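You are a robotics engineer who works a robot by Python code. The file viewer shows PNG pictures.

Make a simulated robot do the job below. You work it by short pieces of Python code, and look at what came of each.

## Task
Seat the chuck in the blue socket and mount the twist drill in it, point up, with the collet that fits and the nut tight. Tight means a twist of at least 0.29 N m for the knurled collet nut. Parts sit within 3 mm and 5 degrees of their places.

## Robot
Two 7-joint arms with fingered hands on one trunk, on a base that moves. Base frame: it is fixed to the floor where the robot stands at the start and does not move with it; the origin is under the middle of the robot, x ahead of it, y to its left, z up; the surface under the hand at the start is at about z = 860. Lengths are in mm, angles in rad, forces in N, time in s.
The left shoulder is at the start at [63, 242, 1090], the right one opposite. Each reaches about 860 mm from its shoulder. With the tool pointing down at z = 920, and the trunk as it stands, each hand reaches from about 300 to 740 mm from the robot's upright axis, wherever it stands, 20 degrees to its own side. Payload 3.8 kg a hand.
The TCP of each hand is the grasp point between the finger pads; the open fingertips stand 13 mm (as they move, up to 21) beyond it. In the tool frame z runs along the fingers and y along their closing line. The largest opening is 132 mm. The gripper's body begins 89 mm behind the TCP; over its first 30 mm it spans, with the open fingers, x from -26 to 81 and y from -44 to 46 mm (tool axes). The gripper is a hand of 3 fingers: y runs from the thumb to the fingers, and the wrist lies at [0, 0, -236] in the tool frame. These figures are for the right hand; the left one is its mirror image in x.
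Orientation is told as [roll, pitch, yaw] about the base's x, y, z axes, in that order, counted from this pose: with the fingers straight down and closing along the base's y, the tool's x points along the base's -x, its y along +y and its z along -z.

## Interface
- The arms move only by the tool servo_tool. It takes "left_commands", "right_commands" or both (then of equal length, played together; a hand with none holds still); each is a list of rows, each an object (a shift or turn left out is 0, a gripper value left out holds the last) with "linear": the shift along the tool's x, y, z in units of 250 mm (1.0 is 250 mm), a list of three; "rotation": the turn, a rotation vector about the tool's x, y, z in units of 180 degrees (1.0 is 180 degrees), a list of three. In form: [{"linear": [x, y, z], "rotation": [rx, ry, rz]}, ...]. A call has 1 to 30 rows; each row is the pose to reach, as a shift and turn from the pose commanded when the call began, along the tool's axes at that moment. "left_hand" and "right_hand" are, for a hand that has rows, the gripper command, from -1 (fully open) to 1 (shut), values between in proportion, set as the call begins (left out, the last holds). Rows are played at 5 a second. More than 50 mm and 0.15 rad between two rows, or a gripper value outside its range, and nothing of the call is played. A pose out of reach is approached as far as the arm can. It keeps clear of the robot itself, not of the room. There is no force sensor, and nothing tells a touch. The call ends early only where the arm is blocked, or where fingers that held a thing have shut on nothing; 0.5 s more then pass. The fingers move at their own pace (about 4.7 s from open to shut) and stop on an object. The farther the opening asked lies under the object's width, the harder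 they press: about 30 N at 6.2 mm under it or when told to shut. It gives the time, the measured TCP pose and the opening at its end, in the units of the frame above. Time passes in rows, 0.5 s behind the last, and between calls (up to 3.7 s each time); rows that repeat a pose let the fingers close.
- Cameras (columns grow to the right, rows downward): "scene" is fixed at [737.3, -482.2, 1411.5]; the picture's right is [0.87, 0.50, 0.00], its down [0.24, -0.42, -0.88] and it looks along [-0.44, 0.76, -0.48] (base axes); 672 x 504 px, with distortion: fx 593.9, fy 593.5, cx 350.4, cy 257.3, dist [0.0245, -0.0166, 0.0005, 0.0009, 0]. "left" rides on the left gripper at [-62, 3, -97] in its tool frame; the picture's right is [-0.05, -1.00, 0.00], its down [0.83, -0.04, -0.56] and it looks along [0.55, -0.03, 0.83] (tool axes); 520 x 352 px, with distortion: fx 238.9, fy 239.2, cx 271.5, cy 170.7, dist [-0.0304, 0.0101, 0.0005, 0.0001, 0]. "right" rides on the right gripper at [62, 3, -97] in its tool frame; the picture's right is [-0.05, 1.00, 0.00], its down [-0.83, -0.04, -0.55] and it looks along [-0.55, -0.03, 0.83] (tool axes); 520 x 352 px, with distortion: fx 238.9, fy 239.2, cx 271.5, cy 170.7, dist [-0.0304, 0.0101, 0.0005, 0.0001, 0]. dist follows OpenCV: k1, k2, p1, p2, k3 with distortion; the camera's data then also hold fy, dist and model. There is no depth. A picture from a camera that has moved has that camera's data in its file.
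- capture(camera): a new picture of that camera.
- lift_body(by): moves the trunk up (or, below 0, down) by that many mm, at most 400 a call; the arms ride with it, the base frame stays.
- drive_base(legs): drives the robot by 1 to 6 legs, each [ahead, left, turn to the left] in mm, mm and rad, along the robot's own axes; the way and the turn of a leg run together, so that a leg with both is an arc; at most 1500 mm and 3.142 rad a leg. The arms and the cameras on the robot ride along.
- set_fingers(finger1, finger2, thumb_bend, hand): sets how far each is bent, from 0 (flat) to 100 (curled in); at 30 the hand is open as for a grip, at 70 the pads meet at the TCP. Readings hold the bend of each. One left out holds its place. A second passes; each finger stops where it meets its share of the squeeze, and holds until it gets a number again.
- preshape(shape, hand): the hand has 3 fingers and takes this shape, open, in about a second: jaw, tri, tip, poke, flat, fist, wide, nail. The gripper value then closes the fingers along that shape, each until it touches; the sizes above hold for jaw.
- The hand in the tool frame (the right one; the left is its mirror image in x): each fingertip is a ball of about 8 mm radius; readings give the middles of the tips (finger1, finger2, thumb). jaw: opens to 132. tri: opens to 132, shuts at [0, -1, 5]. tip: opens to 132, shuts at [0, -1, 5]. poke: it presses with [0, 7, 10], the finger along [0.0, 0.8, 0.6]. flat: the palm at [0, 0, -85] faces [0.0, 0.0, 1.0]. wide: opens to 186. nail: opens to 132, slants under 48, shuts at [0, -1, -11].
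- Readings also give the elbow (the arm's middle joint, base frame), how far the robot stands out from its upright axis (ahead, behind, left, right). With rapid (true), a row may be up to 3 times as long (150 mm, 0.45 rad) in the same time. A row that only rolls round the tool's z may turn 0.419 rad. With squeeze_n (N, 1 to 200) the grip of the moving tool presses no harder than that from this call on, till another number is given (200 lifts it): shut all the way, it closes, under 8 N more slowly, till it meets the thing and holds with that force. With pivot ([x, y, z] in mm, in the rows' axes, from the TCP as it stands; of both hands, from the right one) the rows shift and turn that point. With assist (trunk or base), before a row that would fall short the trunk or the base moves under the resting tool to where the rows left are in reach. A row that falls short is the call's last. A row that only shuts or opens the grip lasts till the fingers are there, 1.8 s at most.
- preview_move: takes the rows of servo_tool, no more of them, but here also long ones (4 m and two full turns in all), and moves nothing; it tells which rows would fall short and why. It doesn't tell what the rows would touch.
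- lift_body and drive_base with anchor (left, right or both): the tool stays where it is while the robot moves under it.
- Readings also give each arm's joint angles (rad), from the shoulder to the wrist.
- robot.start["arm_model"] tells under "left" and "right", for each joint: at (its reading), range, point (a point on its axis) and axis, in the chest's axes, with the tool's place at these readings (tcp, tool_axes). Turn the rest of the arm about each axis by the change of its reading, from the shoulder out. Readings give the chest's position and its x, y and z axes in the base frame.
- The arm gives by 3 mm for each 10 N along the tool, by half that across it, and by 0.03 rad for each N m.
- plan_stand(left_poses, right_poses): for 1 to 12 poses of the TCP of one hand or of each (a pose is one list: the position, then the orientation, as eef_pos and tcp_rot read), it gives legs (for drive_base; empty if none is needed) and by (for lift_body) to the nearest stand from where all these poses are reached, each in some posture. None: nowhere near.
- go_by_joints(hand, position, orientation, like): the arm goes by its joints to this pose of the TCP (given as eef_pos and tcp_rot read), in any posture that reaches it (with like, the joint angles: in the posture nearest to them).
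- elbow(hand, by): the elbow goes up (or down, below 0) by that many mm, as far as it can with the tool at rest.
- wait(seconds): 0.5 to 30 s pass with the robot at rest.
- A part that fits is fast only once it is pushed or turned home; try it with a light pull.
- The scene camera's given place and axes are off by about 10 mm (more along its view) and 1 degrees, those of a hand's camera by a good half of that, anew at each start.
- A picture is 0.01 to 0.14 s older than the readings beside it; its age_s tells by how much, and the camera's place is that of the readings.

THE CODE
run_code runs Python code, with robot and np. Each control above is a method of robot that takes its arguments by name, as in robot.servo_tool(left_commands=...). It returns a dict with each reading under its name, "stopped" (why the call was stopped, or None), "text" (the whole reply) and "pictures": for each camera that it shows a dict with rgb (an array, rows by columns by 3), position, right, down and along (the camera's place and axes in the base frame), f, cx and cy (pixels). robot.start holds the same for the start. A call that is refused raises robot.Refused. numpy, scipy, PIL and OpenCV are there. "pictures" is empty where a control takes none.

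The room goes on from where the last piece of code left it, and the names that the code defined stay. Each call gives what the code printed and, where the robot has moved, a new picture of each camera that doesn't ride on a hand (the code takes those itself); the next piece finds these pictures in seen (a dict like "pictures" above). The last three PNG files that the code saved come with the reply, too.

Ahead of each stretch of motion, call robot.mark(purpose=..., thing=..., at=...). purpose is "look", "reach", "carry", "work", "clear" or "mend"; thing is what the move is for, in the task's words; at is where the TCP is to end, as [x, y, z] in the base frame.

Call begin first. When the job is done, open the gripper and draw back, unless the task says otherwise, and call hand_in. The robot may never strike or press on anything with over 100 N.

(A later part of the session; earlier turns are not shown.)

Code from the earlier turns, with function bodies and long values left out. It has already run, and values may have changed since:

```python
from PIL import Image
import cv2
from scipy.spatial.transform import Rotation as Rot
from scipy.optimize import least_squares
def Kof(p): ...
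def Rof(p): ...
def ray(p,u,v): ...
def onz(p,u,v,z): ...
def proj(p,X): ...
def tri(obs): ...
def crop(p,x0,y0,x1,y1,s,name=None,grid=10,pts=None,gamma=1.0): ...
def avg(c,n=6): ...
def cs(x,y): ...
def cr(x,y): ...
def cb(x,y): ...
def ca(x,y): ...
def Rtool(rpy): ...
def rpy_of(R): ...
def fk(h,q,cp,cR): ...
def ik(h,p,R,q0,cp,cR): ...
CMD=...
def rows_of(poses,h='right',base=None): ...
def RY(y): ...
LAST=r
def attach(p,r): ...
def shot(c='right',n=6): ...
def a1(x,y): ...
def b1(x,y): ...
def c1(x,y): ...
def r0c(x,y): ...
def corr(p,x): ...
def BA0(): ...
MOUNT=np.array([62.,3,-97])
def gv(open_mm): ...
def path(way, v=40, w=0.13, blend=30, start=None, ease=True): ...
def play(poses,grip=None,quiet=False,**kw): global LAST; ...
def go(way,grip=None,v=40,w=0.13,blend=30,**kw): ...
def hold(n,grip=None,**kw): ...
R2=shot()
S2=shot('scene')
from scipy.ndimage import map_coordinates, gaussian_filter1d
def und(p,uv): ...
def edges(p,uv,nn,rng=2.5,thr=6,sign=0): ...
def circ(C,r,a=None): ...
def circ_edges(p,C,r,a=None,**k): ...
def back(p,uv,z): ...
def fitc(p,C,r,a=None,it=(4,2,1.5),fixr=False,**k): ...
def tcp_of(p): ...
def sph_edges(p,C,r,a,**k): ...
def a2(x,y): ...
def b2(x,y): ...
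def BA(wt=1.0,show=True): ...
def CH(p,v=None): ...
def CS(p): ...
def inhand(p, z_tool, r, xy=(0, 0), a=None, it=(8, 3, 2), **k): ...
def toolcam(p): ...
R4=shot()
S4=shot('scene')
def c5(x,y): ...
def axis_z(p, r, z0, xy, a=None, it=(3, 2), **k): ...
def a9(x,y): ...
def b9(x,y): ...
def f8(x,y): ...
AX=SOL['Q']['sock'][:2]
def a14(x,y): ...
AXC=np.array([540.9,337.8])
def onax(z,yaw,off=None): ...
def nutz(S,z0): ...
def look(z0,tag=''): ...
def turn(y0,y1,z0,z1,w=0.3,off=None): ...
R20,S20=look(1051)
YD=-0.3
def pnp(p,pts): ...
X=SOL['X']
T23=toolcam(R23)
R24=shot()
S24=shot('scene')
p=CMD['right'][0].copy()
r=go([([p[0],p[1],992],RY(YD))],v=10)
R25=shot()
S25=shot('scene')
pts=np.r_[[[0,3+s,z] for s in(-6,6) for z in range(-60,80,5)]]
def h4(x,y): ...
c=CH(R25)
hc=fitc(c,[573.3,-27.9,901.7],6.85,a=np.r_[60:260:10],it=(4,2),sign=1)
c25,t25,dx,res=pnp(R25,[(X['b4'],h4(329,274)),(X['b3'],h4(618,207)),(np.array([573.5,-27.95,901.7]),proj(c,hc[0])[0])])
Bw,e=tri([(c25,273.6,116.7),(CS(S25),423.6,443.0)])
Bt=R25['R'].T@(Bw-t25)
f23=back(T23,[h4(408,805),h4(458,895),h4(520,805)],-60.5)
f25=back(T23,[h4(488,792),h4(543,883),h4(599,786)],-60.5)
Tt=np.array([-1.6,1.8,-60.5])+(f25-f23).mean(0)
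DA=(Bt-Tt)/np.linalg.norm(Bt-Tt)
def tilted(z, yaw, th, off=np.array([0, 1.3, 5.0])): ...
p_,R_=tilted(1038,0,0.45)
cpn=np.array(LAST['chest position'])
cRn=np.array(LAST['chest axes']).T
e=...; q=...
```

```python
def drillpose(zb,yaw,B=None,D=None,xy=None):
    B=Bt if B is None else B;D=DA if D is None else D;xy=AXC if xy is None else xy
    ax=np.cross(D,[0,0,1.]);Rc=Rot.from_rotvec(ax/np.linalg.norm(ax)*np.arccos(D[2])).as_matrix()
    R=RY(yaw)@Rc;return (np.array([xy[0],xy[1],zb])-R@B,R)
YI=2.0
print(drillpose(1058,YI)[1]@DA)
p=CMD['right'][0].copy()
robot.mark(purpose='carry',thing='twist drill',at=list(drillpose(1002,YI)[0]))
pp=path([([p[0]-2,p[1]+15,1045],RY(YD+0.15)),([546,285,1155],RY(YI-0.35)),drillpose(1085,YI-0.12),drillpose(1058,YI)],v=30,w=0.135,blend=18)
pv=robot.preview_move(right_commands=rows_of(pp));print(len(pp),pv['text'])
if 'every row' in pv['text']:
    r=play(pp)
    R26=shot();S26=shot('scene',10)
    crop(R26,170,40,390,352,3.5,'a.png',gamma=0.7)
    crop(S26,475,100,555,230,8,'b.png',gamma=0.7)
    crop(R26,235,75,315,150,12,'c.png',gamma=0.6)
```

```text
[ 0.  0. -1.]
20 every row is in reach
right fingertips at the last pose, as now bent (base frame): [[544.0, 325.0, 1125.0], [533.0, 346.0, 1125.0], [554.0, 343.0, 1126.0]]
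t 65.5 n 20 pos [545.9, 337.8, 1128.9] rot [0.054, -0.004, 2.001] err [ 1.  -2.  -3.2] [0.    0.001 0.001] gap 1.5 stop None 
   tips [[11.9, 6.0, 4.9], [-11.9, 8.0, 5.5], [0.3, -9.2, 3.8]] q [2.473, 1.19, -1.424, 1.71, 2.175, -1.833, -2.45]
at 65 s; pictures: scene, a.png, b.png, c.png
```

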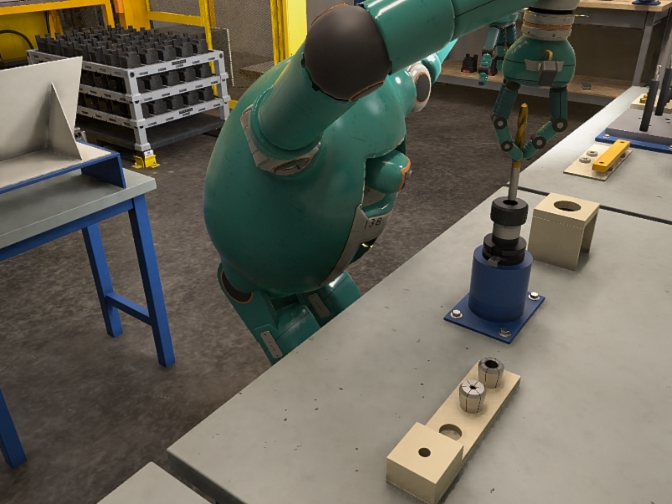

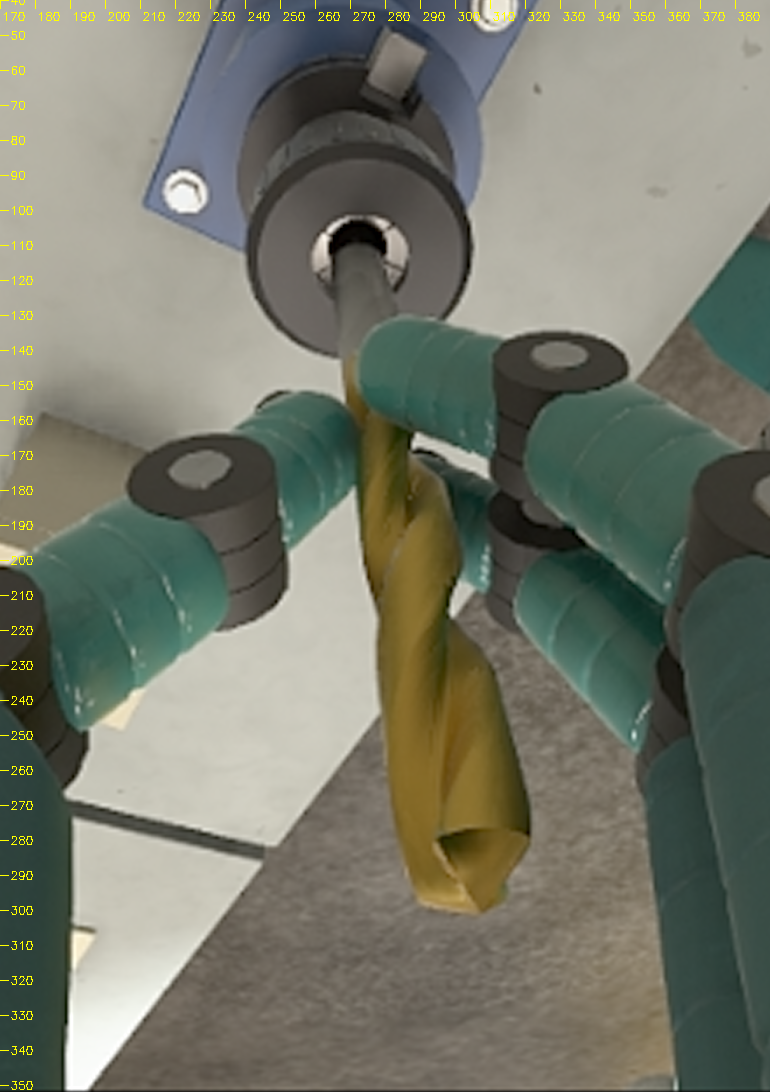

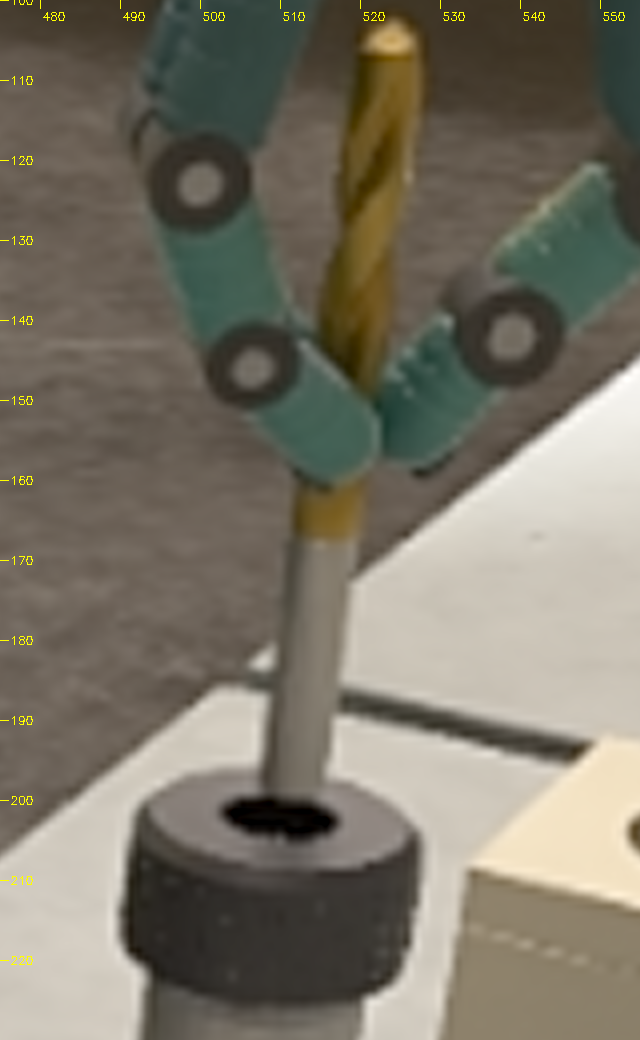

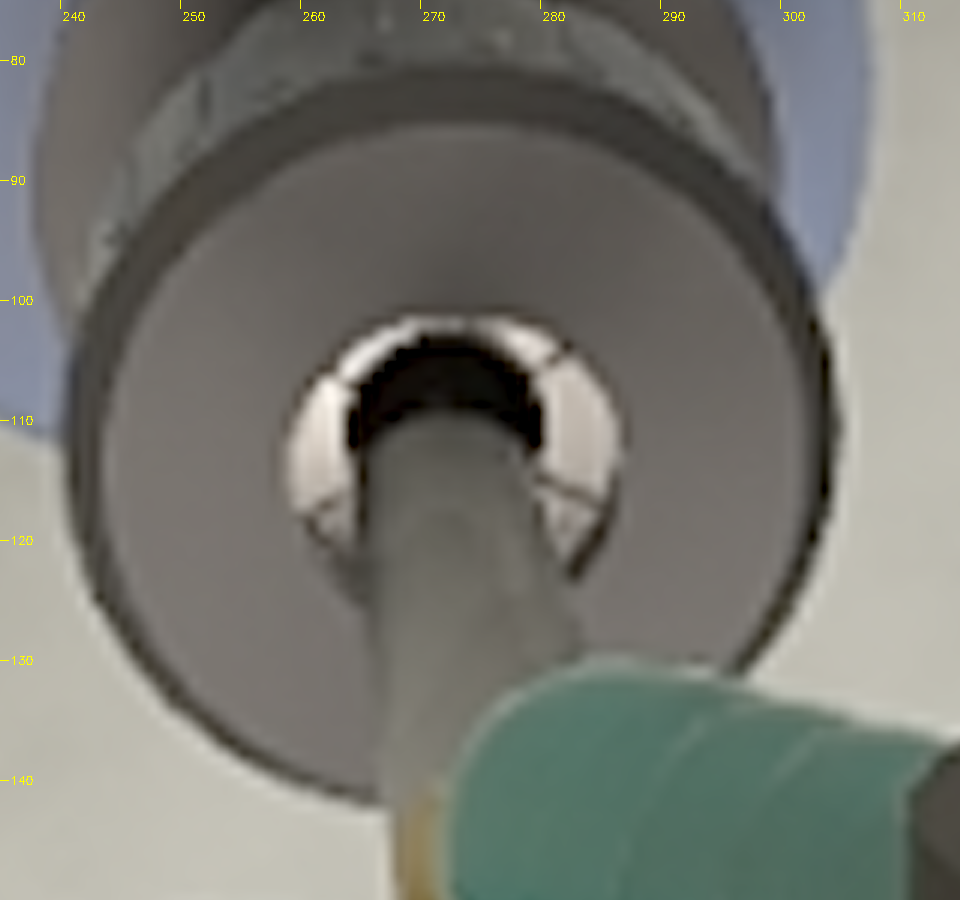

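```python
def shank_scene(S,zs,r=6,rng=2):
    c=CS(S);d=np.r_[AX-c['position'][:2],0];d/=np.linalg.norm(d);l=np.array([d[1],-d[0],0]);out=[]
    for z in zs:
        A=np.r_[AX,z];uv=proj(c,[A-r*l,A+r*l]);n=uv[1]-uv[0];sc=2*r/np.linalg.norm(n);n/=np.linalg.norm(n)
        e=edges(c,uv,[n,n],rng=rng,thr=4)
        if len(e)==2: out.append((z,((e.mean(0)-uv.mean(0))@n)*sc,((e[1]-e[0])@n)*sc))
    return np.array(out),l
def drill_meas(Rr,zb,yaw):
    c=CH(Rr);ac=np.degrees(yaw)+180
    n1=fitc(c,np.r_[AX,1050.8],22.9,a=ac+np.r_[-140:145:10],it=(3,1.5,1.2),sign=-1)
    n2=fitc(c,n1[0],10.8,a=ac+np.r_[-110:115:10],it=(2,1.2),sign=-1)
    n3=fitc(c,np.r_[n1[0][:2],1040.4],6.9,a=ac+np.r_[-90:95:10],it=(2,1.2),sign=1)
    print('nut',n1[0],round(n1[1],2),'hole',n2[0],round(n2[1],2),'bore',n3[0],round(n3[1],2),'tcp',tcp_of(Rr))
    return c,n1,n3
c,n1,n3=drill_meas(R26,1057,YI)
zb=(tcp_of(R26)+R26['R']@Bt)
print('bottom by old in-hand',zb)
# edge of the shank's end against the dark hole, before and now, in the tool frame
for Rr in (R25,R26):
    t=toolcam(Rr);f=fitc(t,[0.4,0.2,74.2],5.9,a=np.r_[-50:55:5],it=(2,1.5),fixr=True,sign=-1);print(f[0],len(f[2]))
f26=back(T23,[(170+437/3.5,40+834/3.5),(170+485/3.5,40+912/3.5),(170+530/3.5,40+832/3.5)],-60.5);print((f26-f25),(f26-f25).mean(0))
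o,l=shank_scene(S26,np.r_[1060:1116:5,1150:1195:5]);print(l);print(o)
```

```text
nut [ 540.877  337.475 1050.8  ] 22.87 hole [ 541.356  336.919 1050.8  ] 10.51 bore [ 540.934  337.741 1040.4  ] 7.04 tcp [ 545.745  338.169 1130.428]
bottom by old in-hand [ 541.722  336.213 1056.333]
[-0.175  0.095 74.2  ] 17
[-0.156 -0.431 74.2  ] 21
[[-0.187  0.795  0.   ]
 [ 0.047  0.865  0.   ]
 [-0.614  0.503  0.   ]] [-0.252  0.721  0.   ]
[0.972 0.234 0.   ]
[[1060.       1.051   11.58 ]
 [1065.       1.257   12.   ]
 [1070.       0.975   11.721]
 [1080.       0.9     11.862]
 [1085.       1.104   11.724]
 [1090.       1.101   11.449]
 [1095.       0.823   11.451]
 [1105.       0.955   11.727]
 [1110.       0.748   12.136]
 [1115.      -0.542   10.373]
 [1150.       0.664   12.265]
 [1160.       0.198    8.439]
 [1165.      -0.263   10.422]
 [1170.      -0.066   10.558]
 [1175.      -0.784   10.171]
 [1180.       0.651   11.74 ]
 [1185.       0.584   10.832]
 [1190.       0.841    8.765]]
at 65 s; pictures: none, as the robot has not moved
```

```python
p,RI=CMD['right'][0].copy(),CMD['right'][1]
p[:2]+=[-1.35,0.65]
pp=[(p+[0,0,-d],RI) for d in [3,7,10.5,13.5,16,18.5,21.5,25]]
r=play(pp)
R27=shot();S27=shot('scene',10)
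c,n1,n3=drill_meas(R27,1032,YI)
o,l=shank_scene(S27,np.r_[1060:1091:5,1125:1170:5]);print(o)
crop(R27,170,40,390,352,3.5,'a.png',gamma=0.7)
crop(S27,475,100,555,230,8,'b.png',gamma=0.7)
```

```text
t 67.3 n 8 pos [544.2, 339.7, 1104.9] rot [0.055, -0.007, 1.998] err [ 0.7 -0.7 -2.2] [ 0.003  0.003 -0.002] gap 1.5 stop None 
   tips [[11.9, 6.0, 4.9], [-11.9, 8.0, 5.5], [0.3, -9.2, 3.8]] q [2.431, 1.204, -1.424, 1.775, 2.149, -1.784, -2.426]
nut [ 541.617  335.926 1050.8  ] 22.78 hole [ 542.167  334.934 1050.8  ] 10.29 bore [ 541.632  336.218 1040.4  ] 7.13 tcp [ 544.404  338.476 1105.818]
[[1060.      -0.28    11.44 ]
 [1065.      -0.14    11.721]
 [1070.      -0.348   11.582]
 [1075.      -0.208   12.417]
 [1080.      -0.415   11.723]
 [1085.      -0.414   12.   ]
 [1090.      -0.619   12.138]
 [1125.      -0.876   11.596]
 [1130.      -1.008   10.791]
 [1140.      -1.135    9.997]
 [1145.      -1.198   12.266]
 [1155.      -1.522   11.603]
 [1160.      -1.847   11.472]]
at 67 s; pictures: scene, a.png, b.png
```

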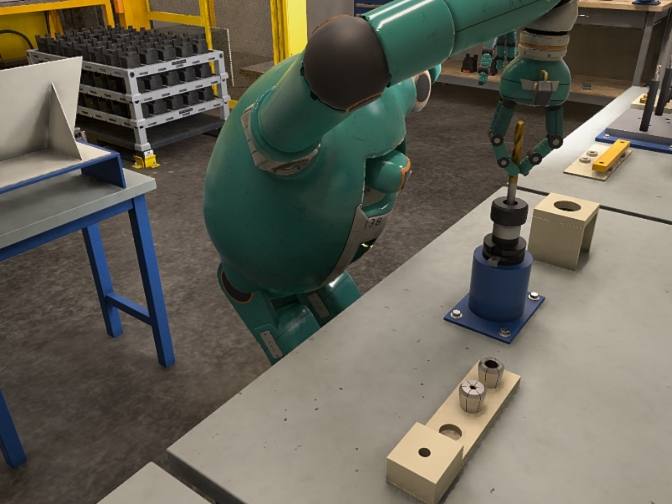

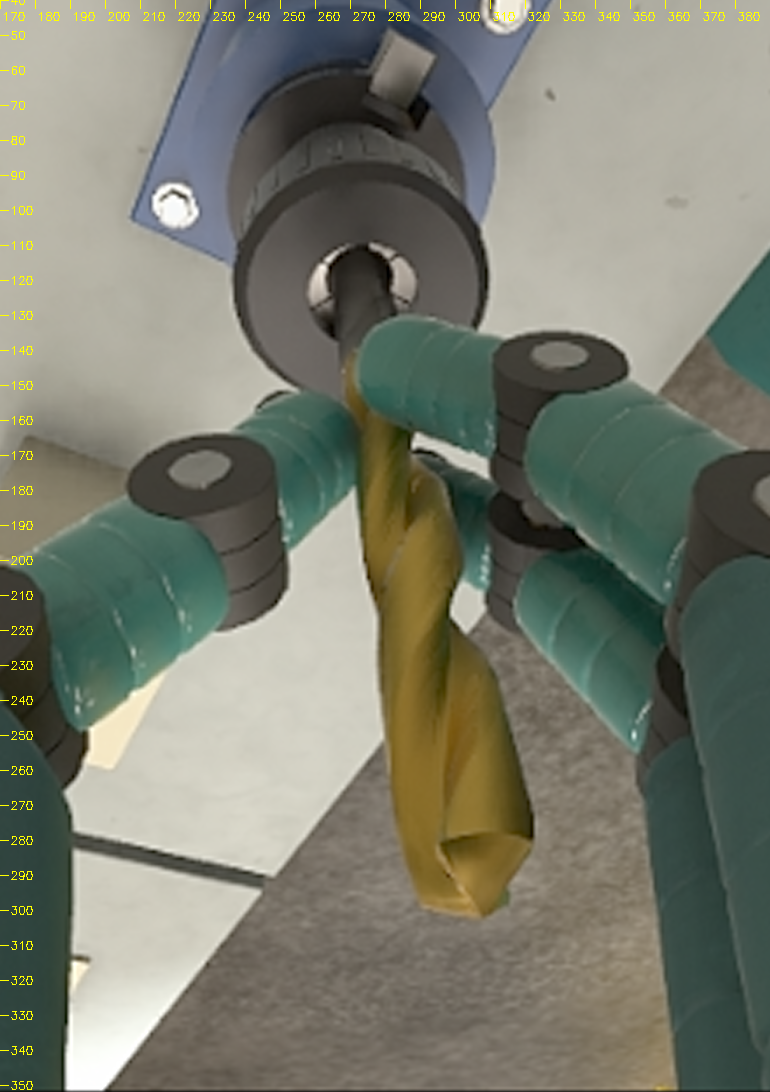

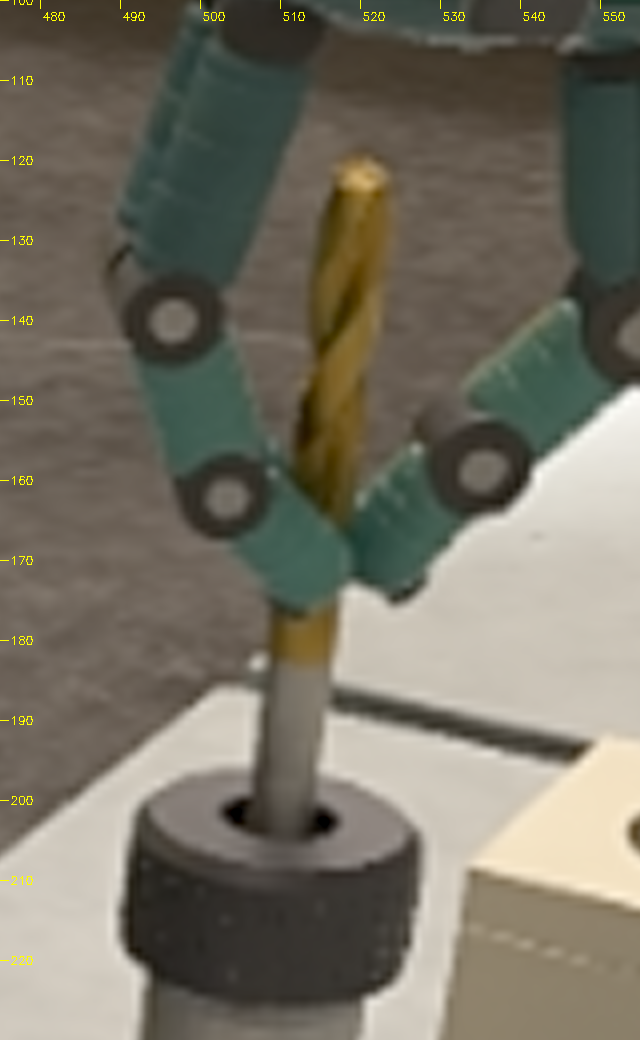

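```python
def band_z(S,z0):
    # height of the gold/steel boundary on the drill, from the scene picture
    c=CS(S);d=np.r_[AX-c['position'][:2],0];d/=np.linalg.norm(d);l=np.array([d[1],-d[0],0])
    zs=np.arange(z0-7,z0+7,0.1);pr=0
    for s in (-2,0,2):
        uv=proj(c,[np.r_[AX,z]-np.sqrt(36-s*s)*d+s*l for z in zs])
        ch=[map_coordinates(S['rgb'][...,k],[uv[:,1],uv[:,0]],order=3) for k in range(3)];pr=pr+(ch[0]-ch[2])/(ch[0]+ch[2]+20)
    g=gaussian_filter1d(pr,8,order=1);return round(zs[np.argmax(g)],1)
print(band_z(S26,1106),band_z(S27,1081))
p=CMD['right'][0].copy()+[0.3,0,-32]
r=go([(p,RI)],v=6)
R28=shot();S28=shot('scene',10)
c,n1,n3=drill_meas(R28,1000,YI)
crop(R28,170,40,390,352,3.5,'a.png',gamma=0.7)
crop(S28,475,100,555,230,8,'b.png',gamma=0.7)
```

```text
1106.7 1083.2
t 69.0 n 7 pos [543.9, 339.7, 1073.9] rot [0.054, -0.004, 1.999] err [ 0.1 -0.7 -1.2] [ 0.     0.001 -0.001] gap 1.7 stop None 
   tips [[11.9, 6.0, 4.9], [-12.0, 6.8, 5.3], [0.3, -9.2, 3.8]] q [2.4, 1.222, -1.464, 1.841, 2.117, -1.707, -2.416]
nut [ 541.026  336.788 1050.8  ] 22.77 hole [ 542.002  335.849 1050.8  ] 10.01 bore [ 540.61   337.531 1040.4  ] 7.42 tcp [ 544.157  338.525 1073.628]
at 69 s; pictures: scene, a.png, b.png
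```

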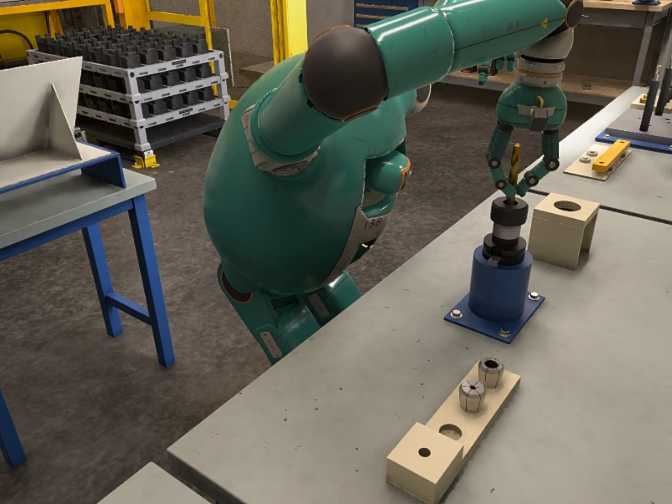

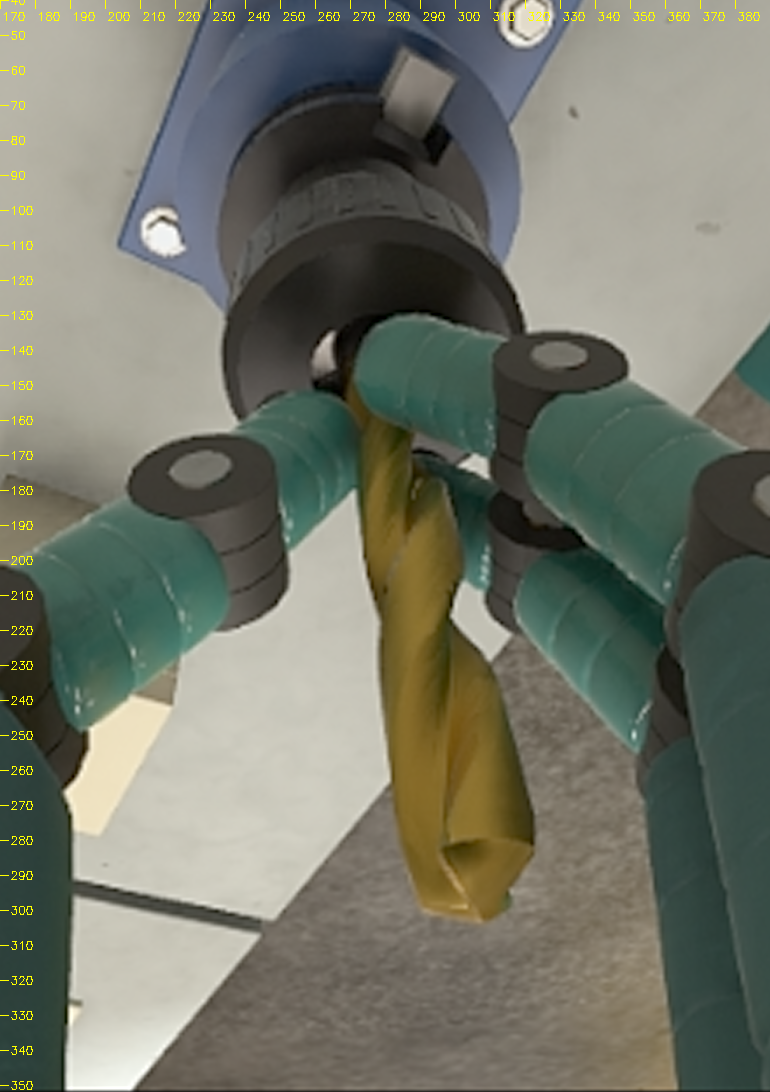

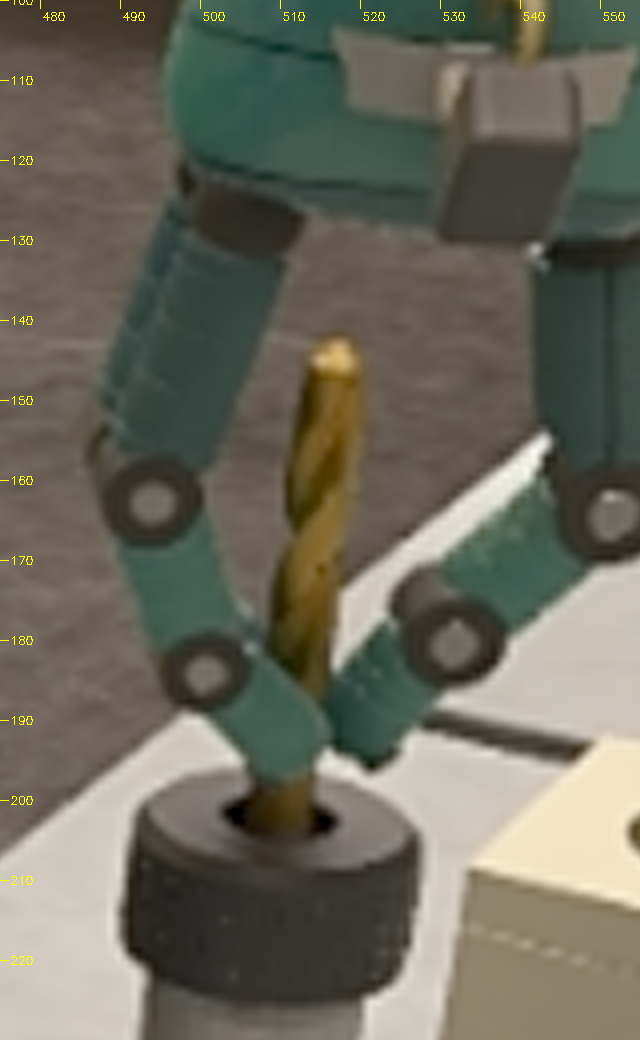

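```python
def ov(S,Rr,th=0.45):
    t=tcp_of(Rr);c=CS(S)
    d=np.array([-np.sin(th),0,-np.cos(th)]);n=np.array([np.cos(th),0,-np.sin(th)])
    pts=[np.array([0,1.3,5])+d*s+n*k for s in np.arange(0,101,4) for k in (-6,6)]
    box=[[x,y,z] for x in (-30,-40,-50) for y in (0,) for z in (-85,-95,-105,-135)]
    u,v=proj(c,t+Rr['R']@[0,0,-70])[0];dd=np.linalg.norm(t-c['position']);h=110*594/dd
    im=crop(S,u-h*.7,v-h,u+h*.7,v+h,400/h,grid=0,gamma=0.6,pts=proj(c,t+np.array(pts)@Rr['R'].T))
    for a,b in proj(c,t+np.array(box)@Rr['R'].T): cv2.circle(im,(int((a-u+h*.7)*400/h),int((b-v+h)*400/h)),2,(255,255,0),-1)
    return cv2.resize(im,(560,800))
Image.fromarray(np.hstack([ov(S2,R2),ov(S20,R20),ov(S4,R4)])).save('a.png')
```

```text
at 69 s; pictures: a.png
```

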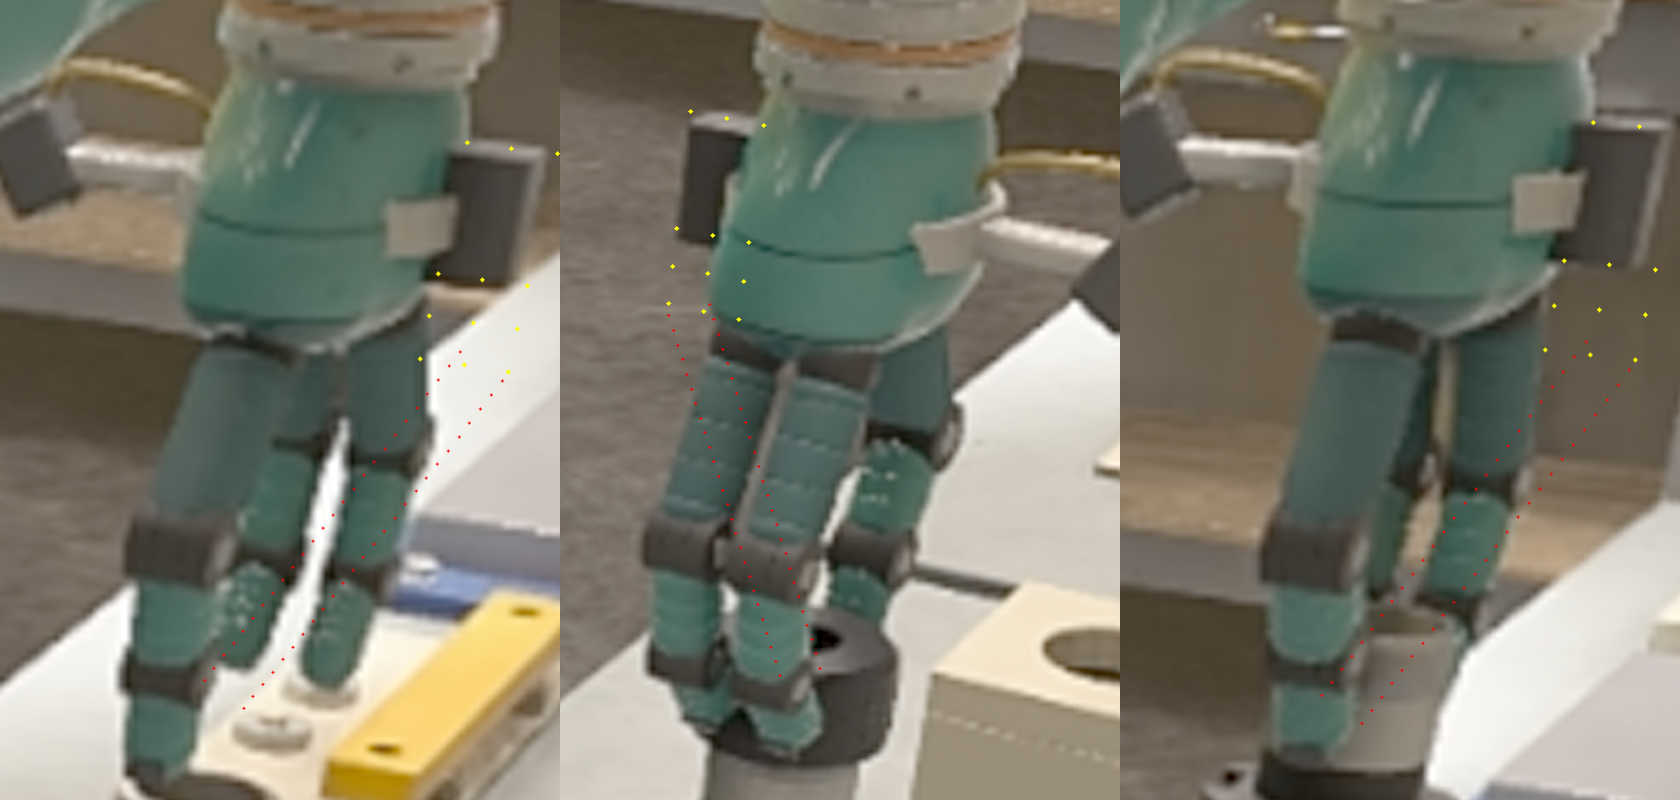

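```python
TH=0.45;OFFT=np.array([0,1.0,5.])
def tp(z,y): return tilted(z,y,TH,OFFT)
Y0=2.2
robot.mark(purpose='reach',thing='collet nut',at=list(tp(1039.5,Y0)[0]))
cur=tuple(CMD['right'])
pp=[cur]*3+path([tp(1071,Y0)],v=10,w=0.1)
pp+=path([tp(1039.5,Y0)],v=9,start=pp[-1])
pv=robot.preview_move(right_commands=rows_of(pp));print(len(pp),pv['text'])
pv2=robot.preview_move(right_commands=rows_of([tp(1071,Y0)]+[tp(1039.5,y) for y in np.linspace(Y0,-3.6,28)]));print(pv2['text'])
if 'every row' in pv['text']:
    r=play(pp,grip=gv(60),squeeze_n=20)
    R29=shot();S29=shot('scene',10)
    print(nutz(S29,1050.8))
    crop(R29,100,40,460,352,3,'a.png',gamma=0.6)
    crop(S29,465,100,585,250,7,'b.png',gamma=0.7)
```

```text
15 every row is in reach
right fingertips at the last pose, as now bent (base frame): [[543.0, 325.0, 1032.0], [530.0, 342.0, 1043.0], [550.0, 342.0, 1039.0]]
right hand would fall short: row 18, 19, 20, 21, 22, 23, 24, 25, 26, 27, 28, 29 (row 18: joint 6, 7 at its end (1 is at the shoulder); short by 1.0 mm and 2.286 rad; another posture of the arm reaches the last pose; with assist the robot looks for a place from which the rows are in reach)
right fingertips at the last pose, as now bent (base frame): [[549.0, 327.0, 1032.0], [529.0, 336.0, 1043.0], [547.0, 346.0, 1039.0]]
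t 73.0 n 15 pos [544.7, 336.2, 1042.0] rot [0.005, -0.451, 2.195] err [ 1.7 -0.4 -2. ] [-0.002  0.004 -0.003] gap 59.7 stop None 
   tips [[12.4, 38.0, 5.5], [-11.8, 38.3, 4.1], [-0.3, -38.5, 3.7]] q [2.14, 1.36, -1.379, 1.77, 2.339, -1.55, -2.85]
(array([ 540.39,  337.16, 1050.76]), np.float64(10.53))
at 73 s; pictures: scene, a.png, b.png
```

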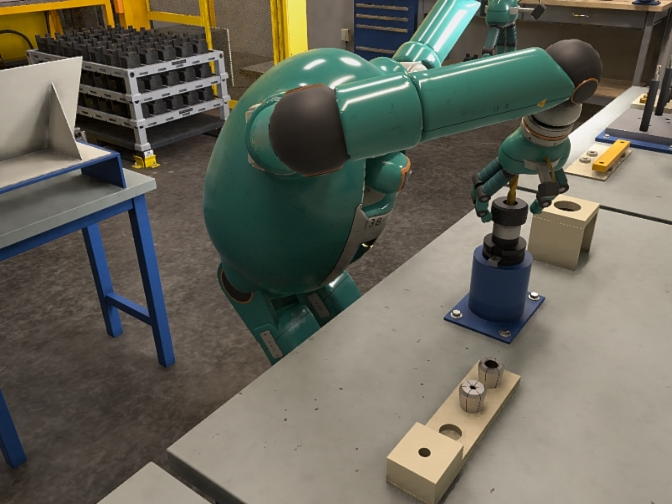

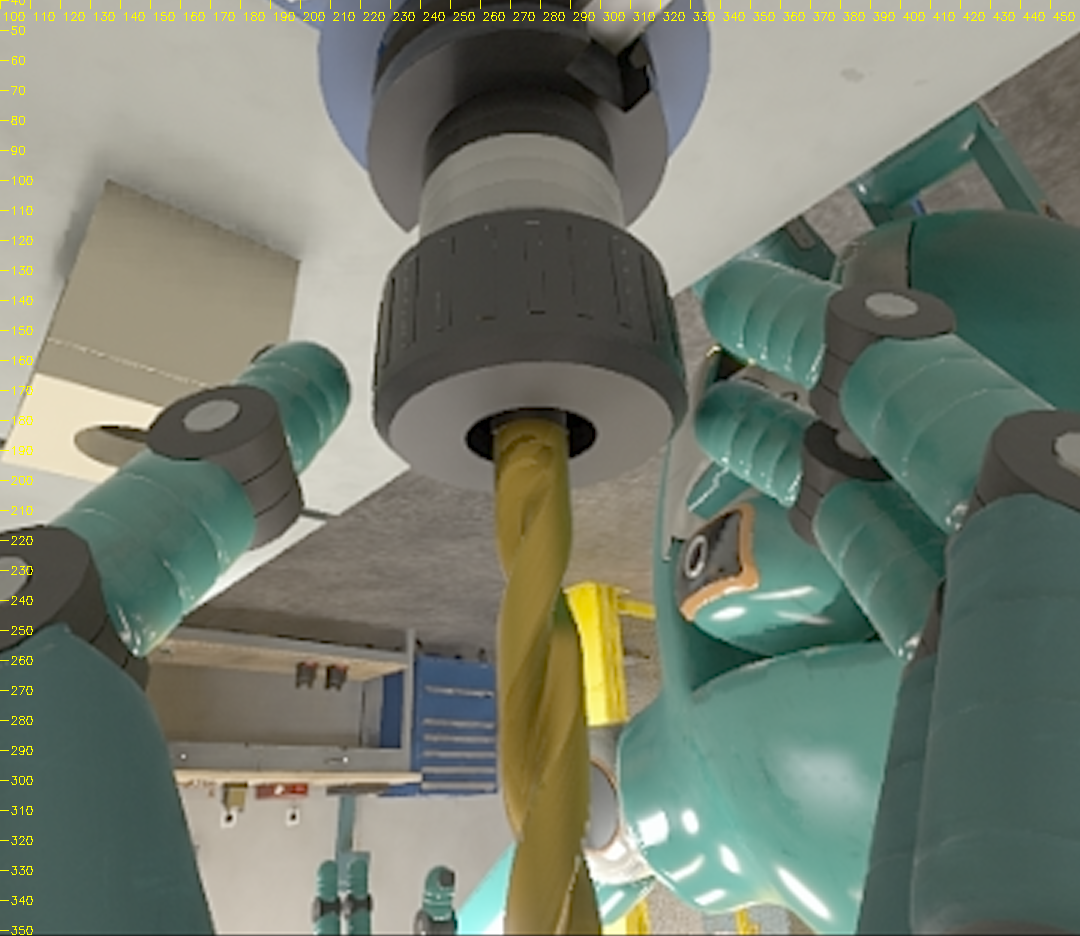

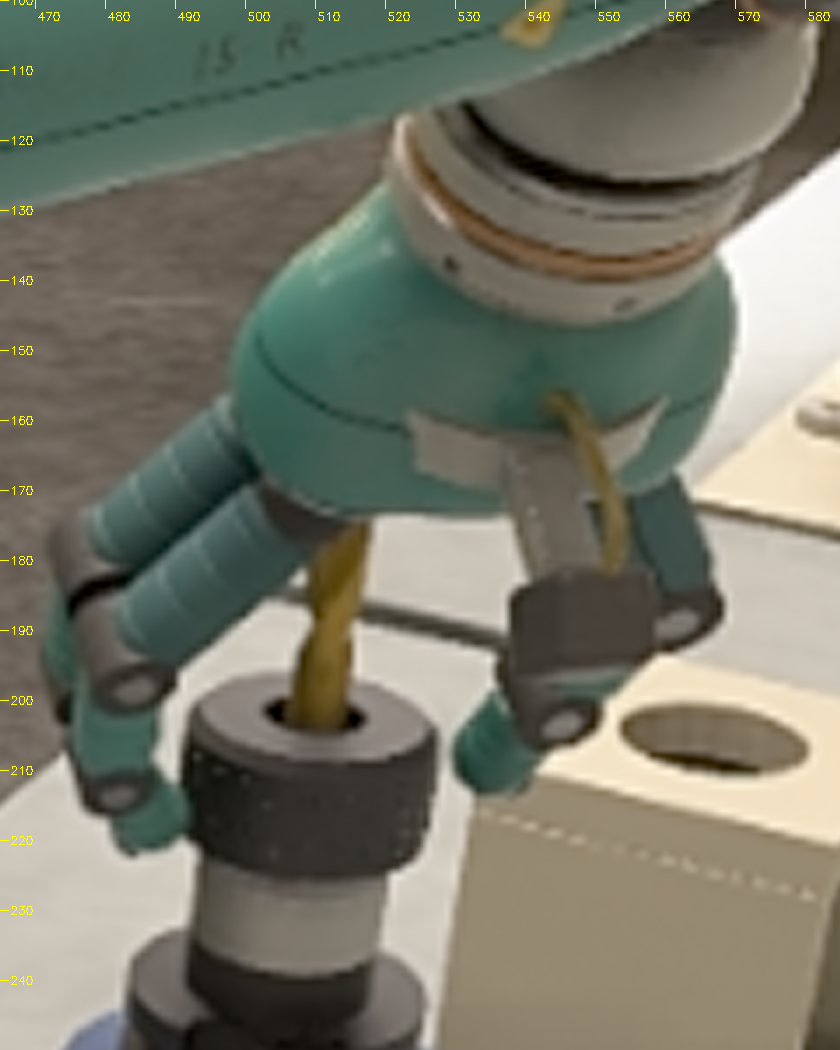

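```python
RTI=Rot.from_rotvec([0,-TH,0]).as_matrix()
def nutcam(p):
    # hand camera in a frame that rides with the tool: origin on the planned axis at the fingertips' height, z down the axis
    t=toolcam(p);q=dict(t);q['position']=RTI@(t['position']-OFFT);q['right'],q['down'],q['along']=(RTI@Rof(t)).T;return q
def nutpose(p,z0=-12.5):
    c=nutcam(p);x=np.array([0,0,z0])
    spec=[(0,22.88,np.r_[-130:135:10],0),(25.9,25.3,np.r_[-60:65:10],0)]
    for rng in (4,2,1.5):
        E=[circ_edges(c,x+[0,0,dz],r,a,rng=rng,thr=3) for dz,r,a,_ in spec[:1]]
        f=lambda x:np.concatenate([np.linalg.norm(back(c,e,x[2]+s[0])[:,:2]-x[:2],axis=1)-s[1] for e,s in zip(E,spec)])
        x=least_squares(f,x,loss='cauchy',f_scale=0.3).x
    return c,x
def unwrap(p,c,x):
    a=np.radians(np.arange(-70,70,0.125));z=np.arange(2,27,0.25);A,Z=np.meshgrid(a,z)
    uv=proj(c,np.c_[25.5*np.cos(A).ravel(),25.5*np.sin(A).ravel(),Z.ravel()]+x)
    g=map_coordinates(p['rgb'].mean(2),[uv[:,1],uv[:,0]],order=3).reshape(A.shape)
    g=g/(gaussian_filter1d(g,40,axis=1)+3);return np.clip(128+(g-0.95)*350,0,255).astype(np.uint8)
def neck(p,c,x):
    # depth of the steel/black line on the chuck's neck under the nut's top
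    zs=np.arange(42,62,0.05);pr=0
    for a in np.radians(np.arange(-30,31,10)):
        uv=proj(c,np.c_[0*zs+19.2*np.cos(a),0*zs+19.2*np.sin(a),zs]+x);pr=pr+map_coordinates(p['rgb'].mean(2),[uv[:,1],uv[:,0]],order=3)
    return round(zs[np.argmin(gaussian_filter1d(pr,8,order=1))],2)
HIST=[]
def status(tag,z0):
    Rr=shot(n=8);Ss=shot('scene',10);c,x=nutpose(Rr)
    try: nz=nutz(Ss,z0)
    except Exception as e: nz=None
    print(tag,'scene',nz,'in hand',x,'neck',neck(Rr,c,x))
    HIST.append((tag,Rr,Ss,unwrap(Rr,c,x)))
    im=np.vstack([cv2.putText(h[3].copy(),h[0],(5,15),0,0.5,255,1) for h in HIST[-8:]]);Image.fromarray(im).save('c.png')
    Image.fromarray(np.hstack([crop(Rr,160,40,400,352,3,gamma=0.6),crop(Ss,455,100,575,256,6,gamma=0.7)])).save('a.png')
    return x
def tturn(y0,y1,z0,z1,w=0.146):
    n=int(np.ceil(abs(y1-y0)/w+1));vel=np.ones(n);vel[0]=vel[-1]=0.5;s=np.cumsum(vel)/vel.sum()
    return [tp(z0+(z1-z0)*t,y0+(y1-y0)*t) for t in s]
x=status('open',1050.8)
robot.mark(purpose='work',thing='collet nut',at=list(tp(1039,-0.7)[0]))
pp=tturn(Y0,-0.7,1039.5,1038.8)
pv=robot.preview_move(right_commands=rows_of(pp));print(len(pp),pv['text'])
if np.linalg.norm(x[:2])<2 and 'every row' in pv['text']:
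    r=hold(1,grip=1.0,squeeze_n=20)
    x=status('grip2',1050.8)
    r=play(pp)
    x=status('2a',1050.1)
```

```text
open scene (array([ 540.39,  337.16, 1050.77]), np.float64(10.53)) in hand [  0.238   0.187 -12.167] neck 50.85
21 every row is in reach
right fingertips at the last pose, as now bent (base frame): [[557.0, 372.0, 1031.0], [574.0, 358.0, 1042.0], [515.0, 307.0, 1038.0]]
t 74.4 n 1 pos [544.7, 336.2, 1041.5] rot [0.008, -0.45, 2.194] err [ 1.7 -0.4 -2.5] [-0.004  0.006 -0.003] gap 44.3 stop None 
   tips [[12.4, 30.1, 4.7], [-12.1, 30.8, 4.9], [0.2, -29.8, 4.3]] q [2.14, 1.358, -1.379, 1.77, 2.339, -1.55, -2.85]
grip2 scene (array([ 540.41,  337.16, 1050.76]), np.float64(10.53)) in hand [  0.134   0.226 -12.583] neck 50.8
t 79.0 n 21 pos [538.6, 338.2, 1040.7] rot [0.006, -0.449, -0.703] err [ 0.  -0.2 -2.6] [ 0.005 -0.003 -0.   ] gap 44.2 stop None 
   tips [[12.4, 30.1, 4.7], [-12.1, 30.8, 4.9], [0.2, -29.8, 4.3]] q [2.548, 1.143, -1.623, 2.206, 1.761, -1.639, 0.644]
2a scene (array([ 540.75,  337.24, 1049.96]), np.float64(10.66)) in hand [ -0.287   0.088 -11.916] neck 50.4
at 79 s; pictures: scene, c.png, a.png
```

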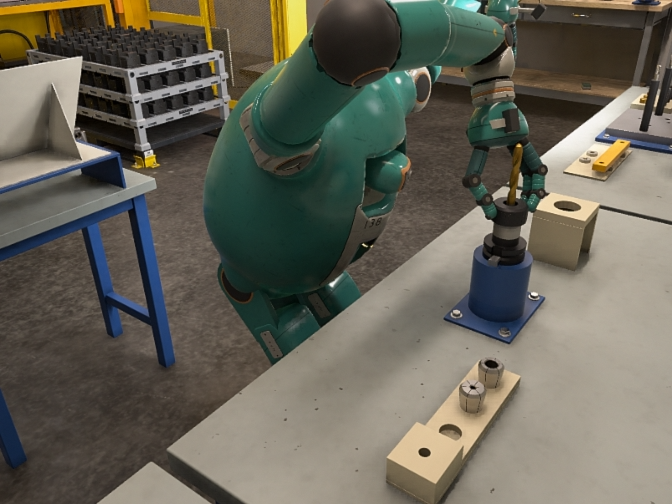

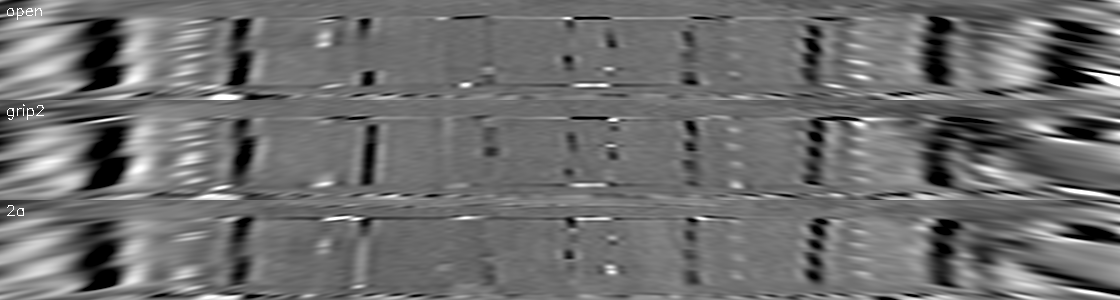

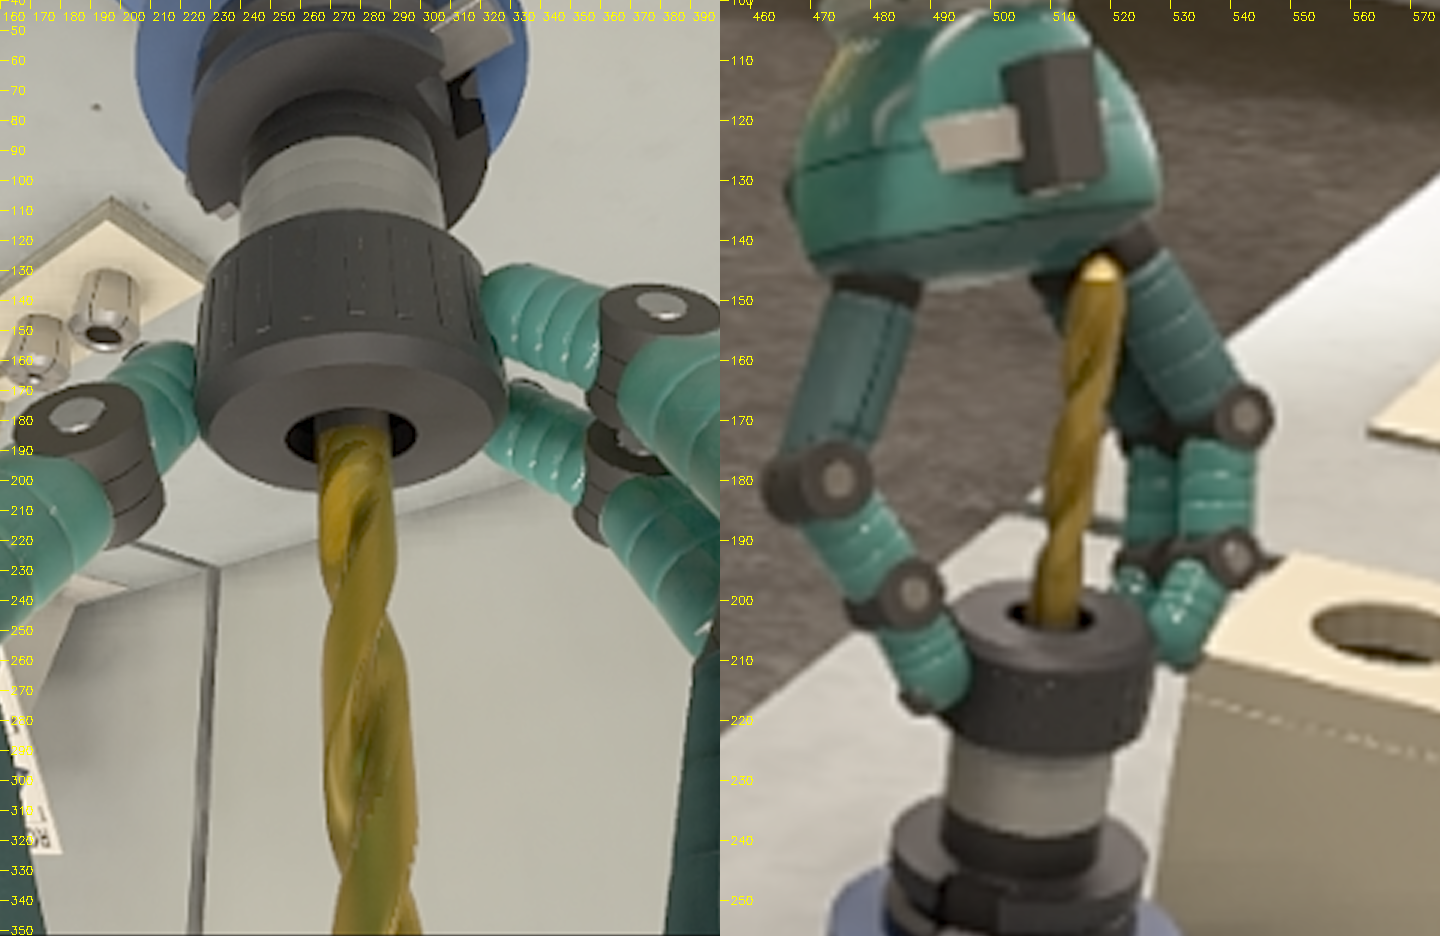

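```python
pp=tturn(-0.7,-3.6,1038.8,1038.1)
robot.mark(purpose='work',thing='collet nut',at=list(pp[-1][0]))
pv=robot.preview_move(right_commands=rows_of(pp));print(len(pp),pv['text'])
if 'every row' in pv['text']:
    r=play(pp)
    x=status('2b',1049.4)
```

```text
21 every row is in reach
right fingertips at the last pose, as now bent (base frame): [[538.0, 306.0, 1031.0], [519.0, 315.0, 1041.0], [556.0, 365.0, 1037.0]]
t 83.4 n 21 pos [544.5, 336.5, 1039.8] rot [0.004, -0.456, 2.682] err [ 1.2 -1.2 -2.8] [-0.001  0.007  0.001] gap 44.2 stop None 
   tips [[12.0, 28.5, 5.0], [-12.1, 30.8, 4.9], [0.2, -29.8, 4.3]] q [2.604, 1.155, -2.063, 1.618, 2.592, -1.545, 2.737]
2b scene (array([ 539.82,  337.02, 1049.02]), np.float64(10.84)) in hand [ -0.576  -0.03  -11.949] neck 50.2
at 83 s; pictures: scene, c.png, a.png
```

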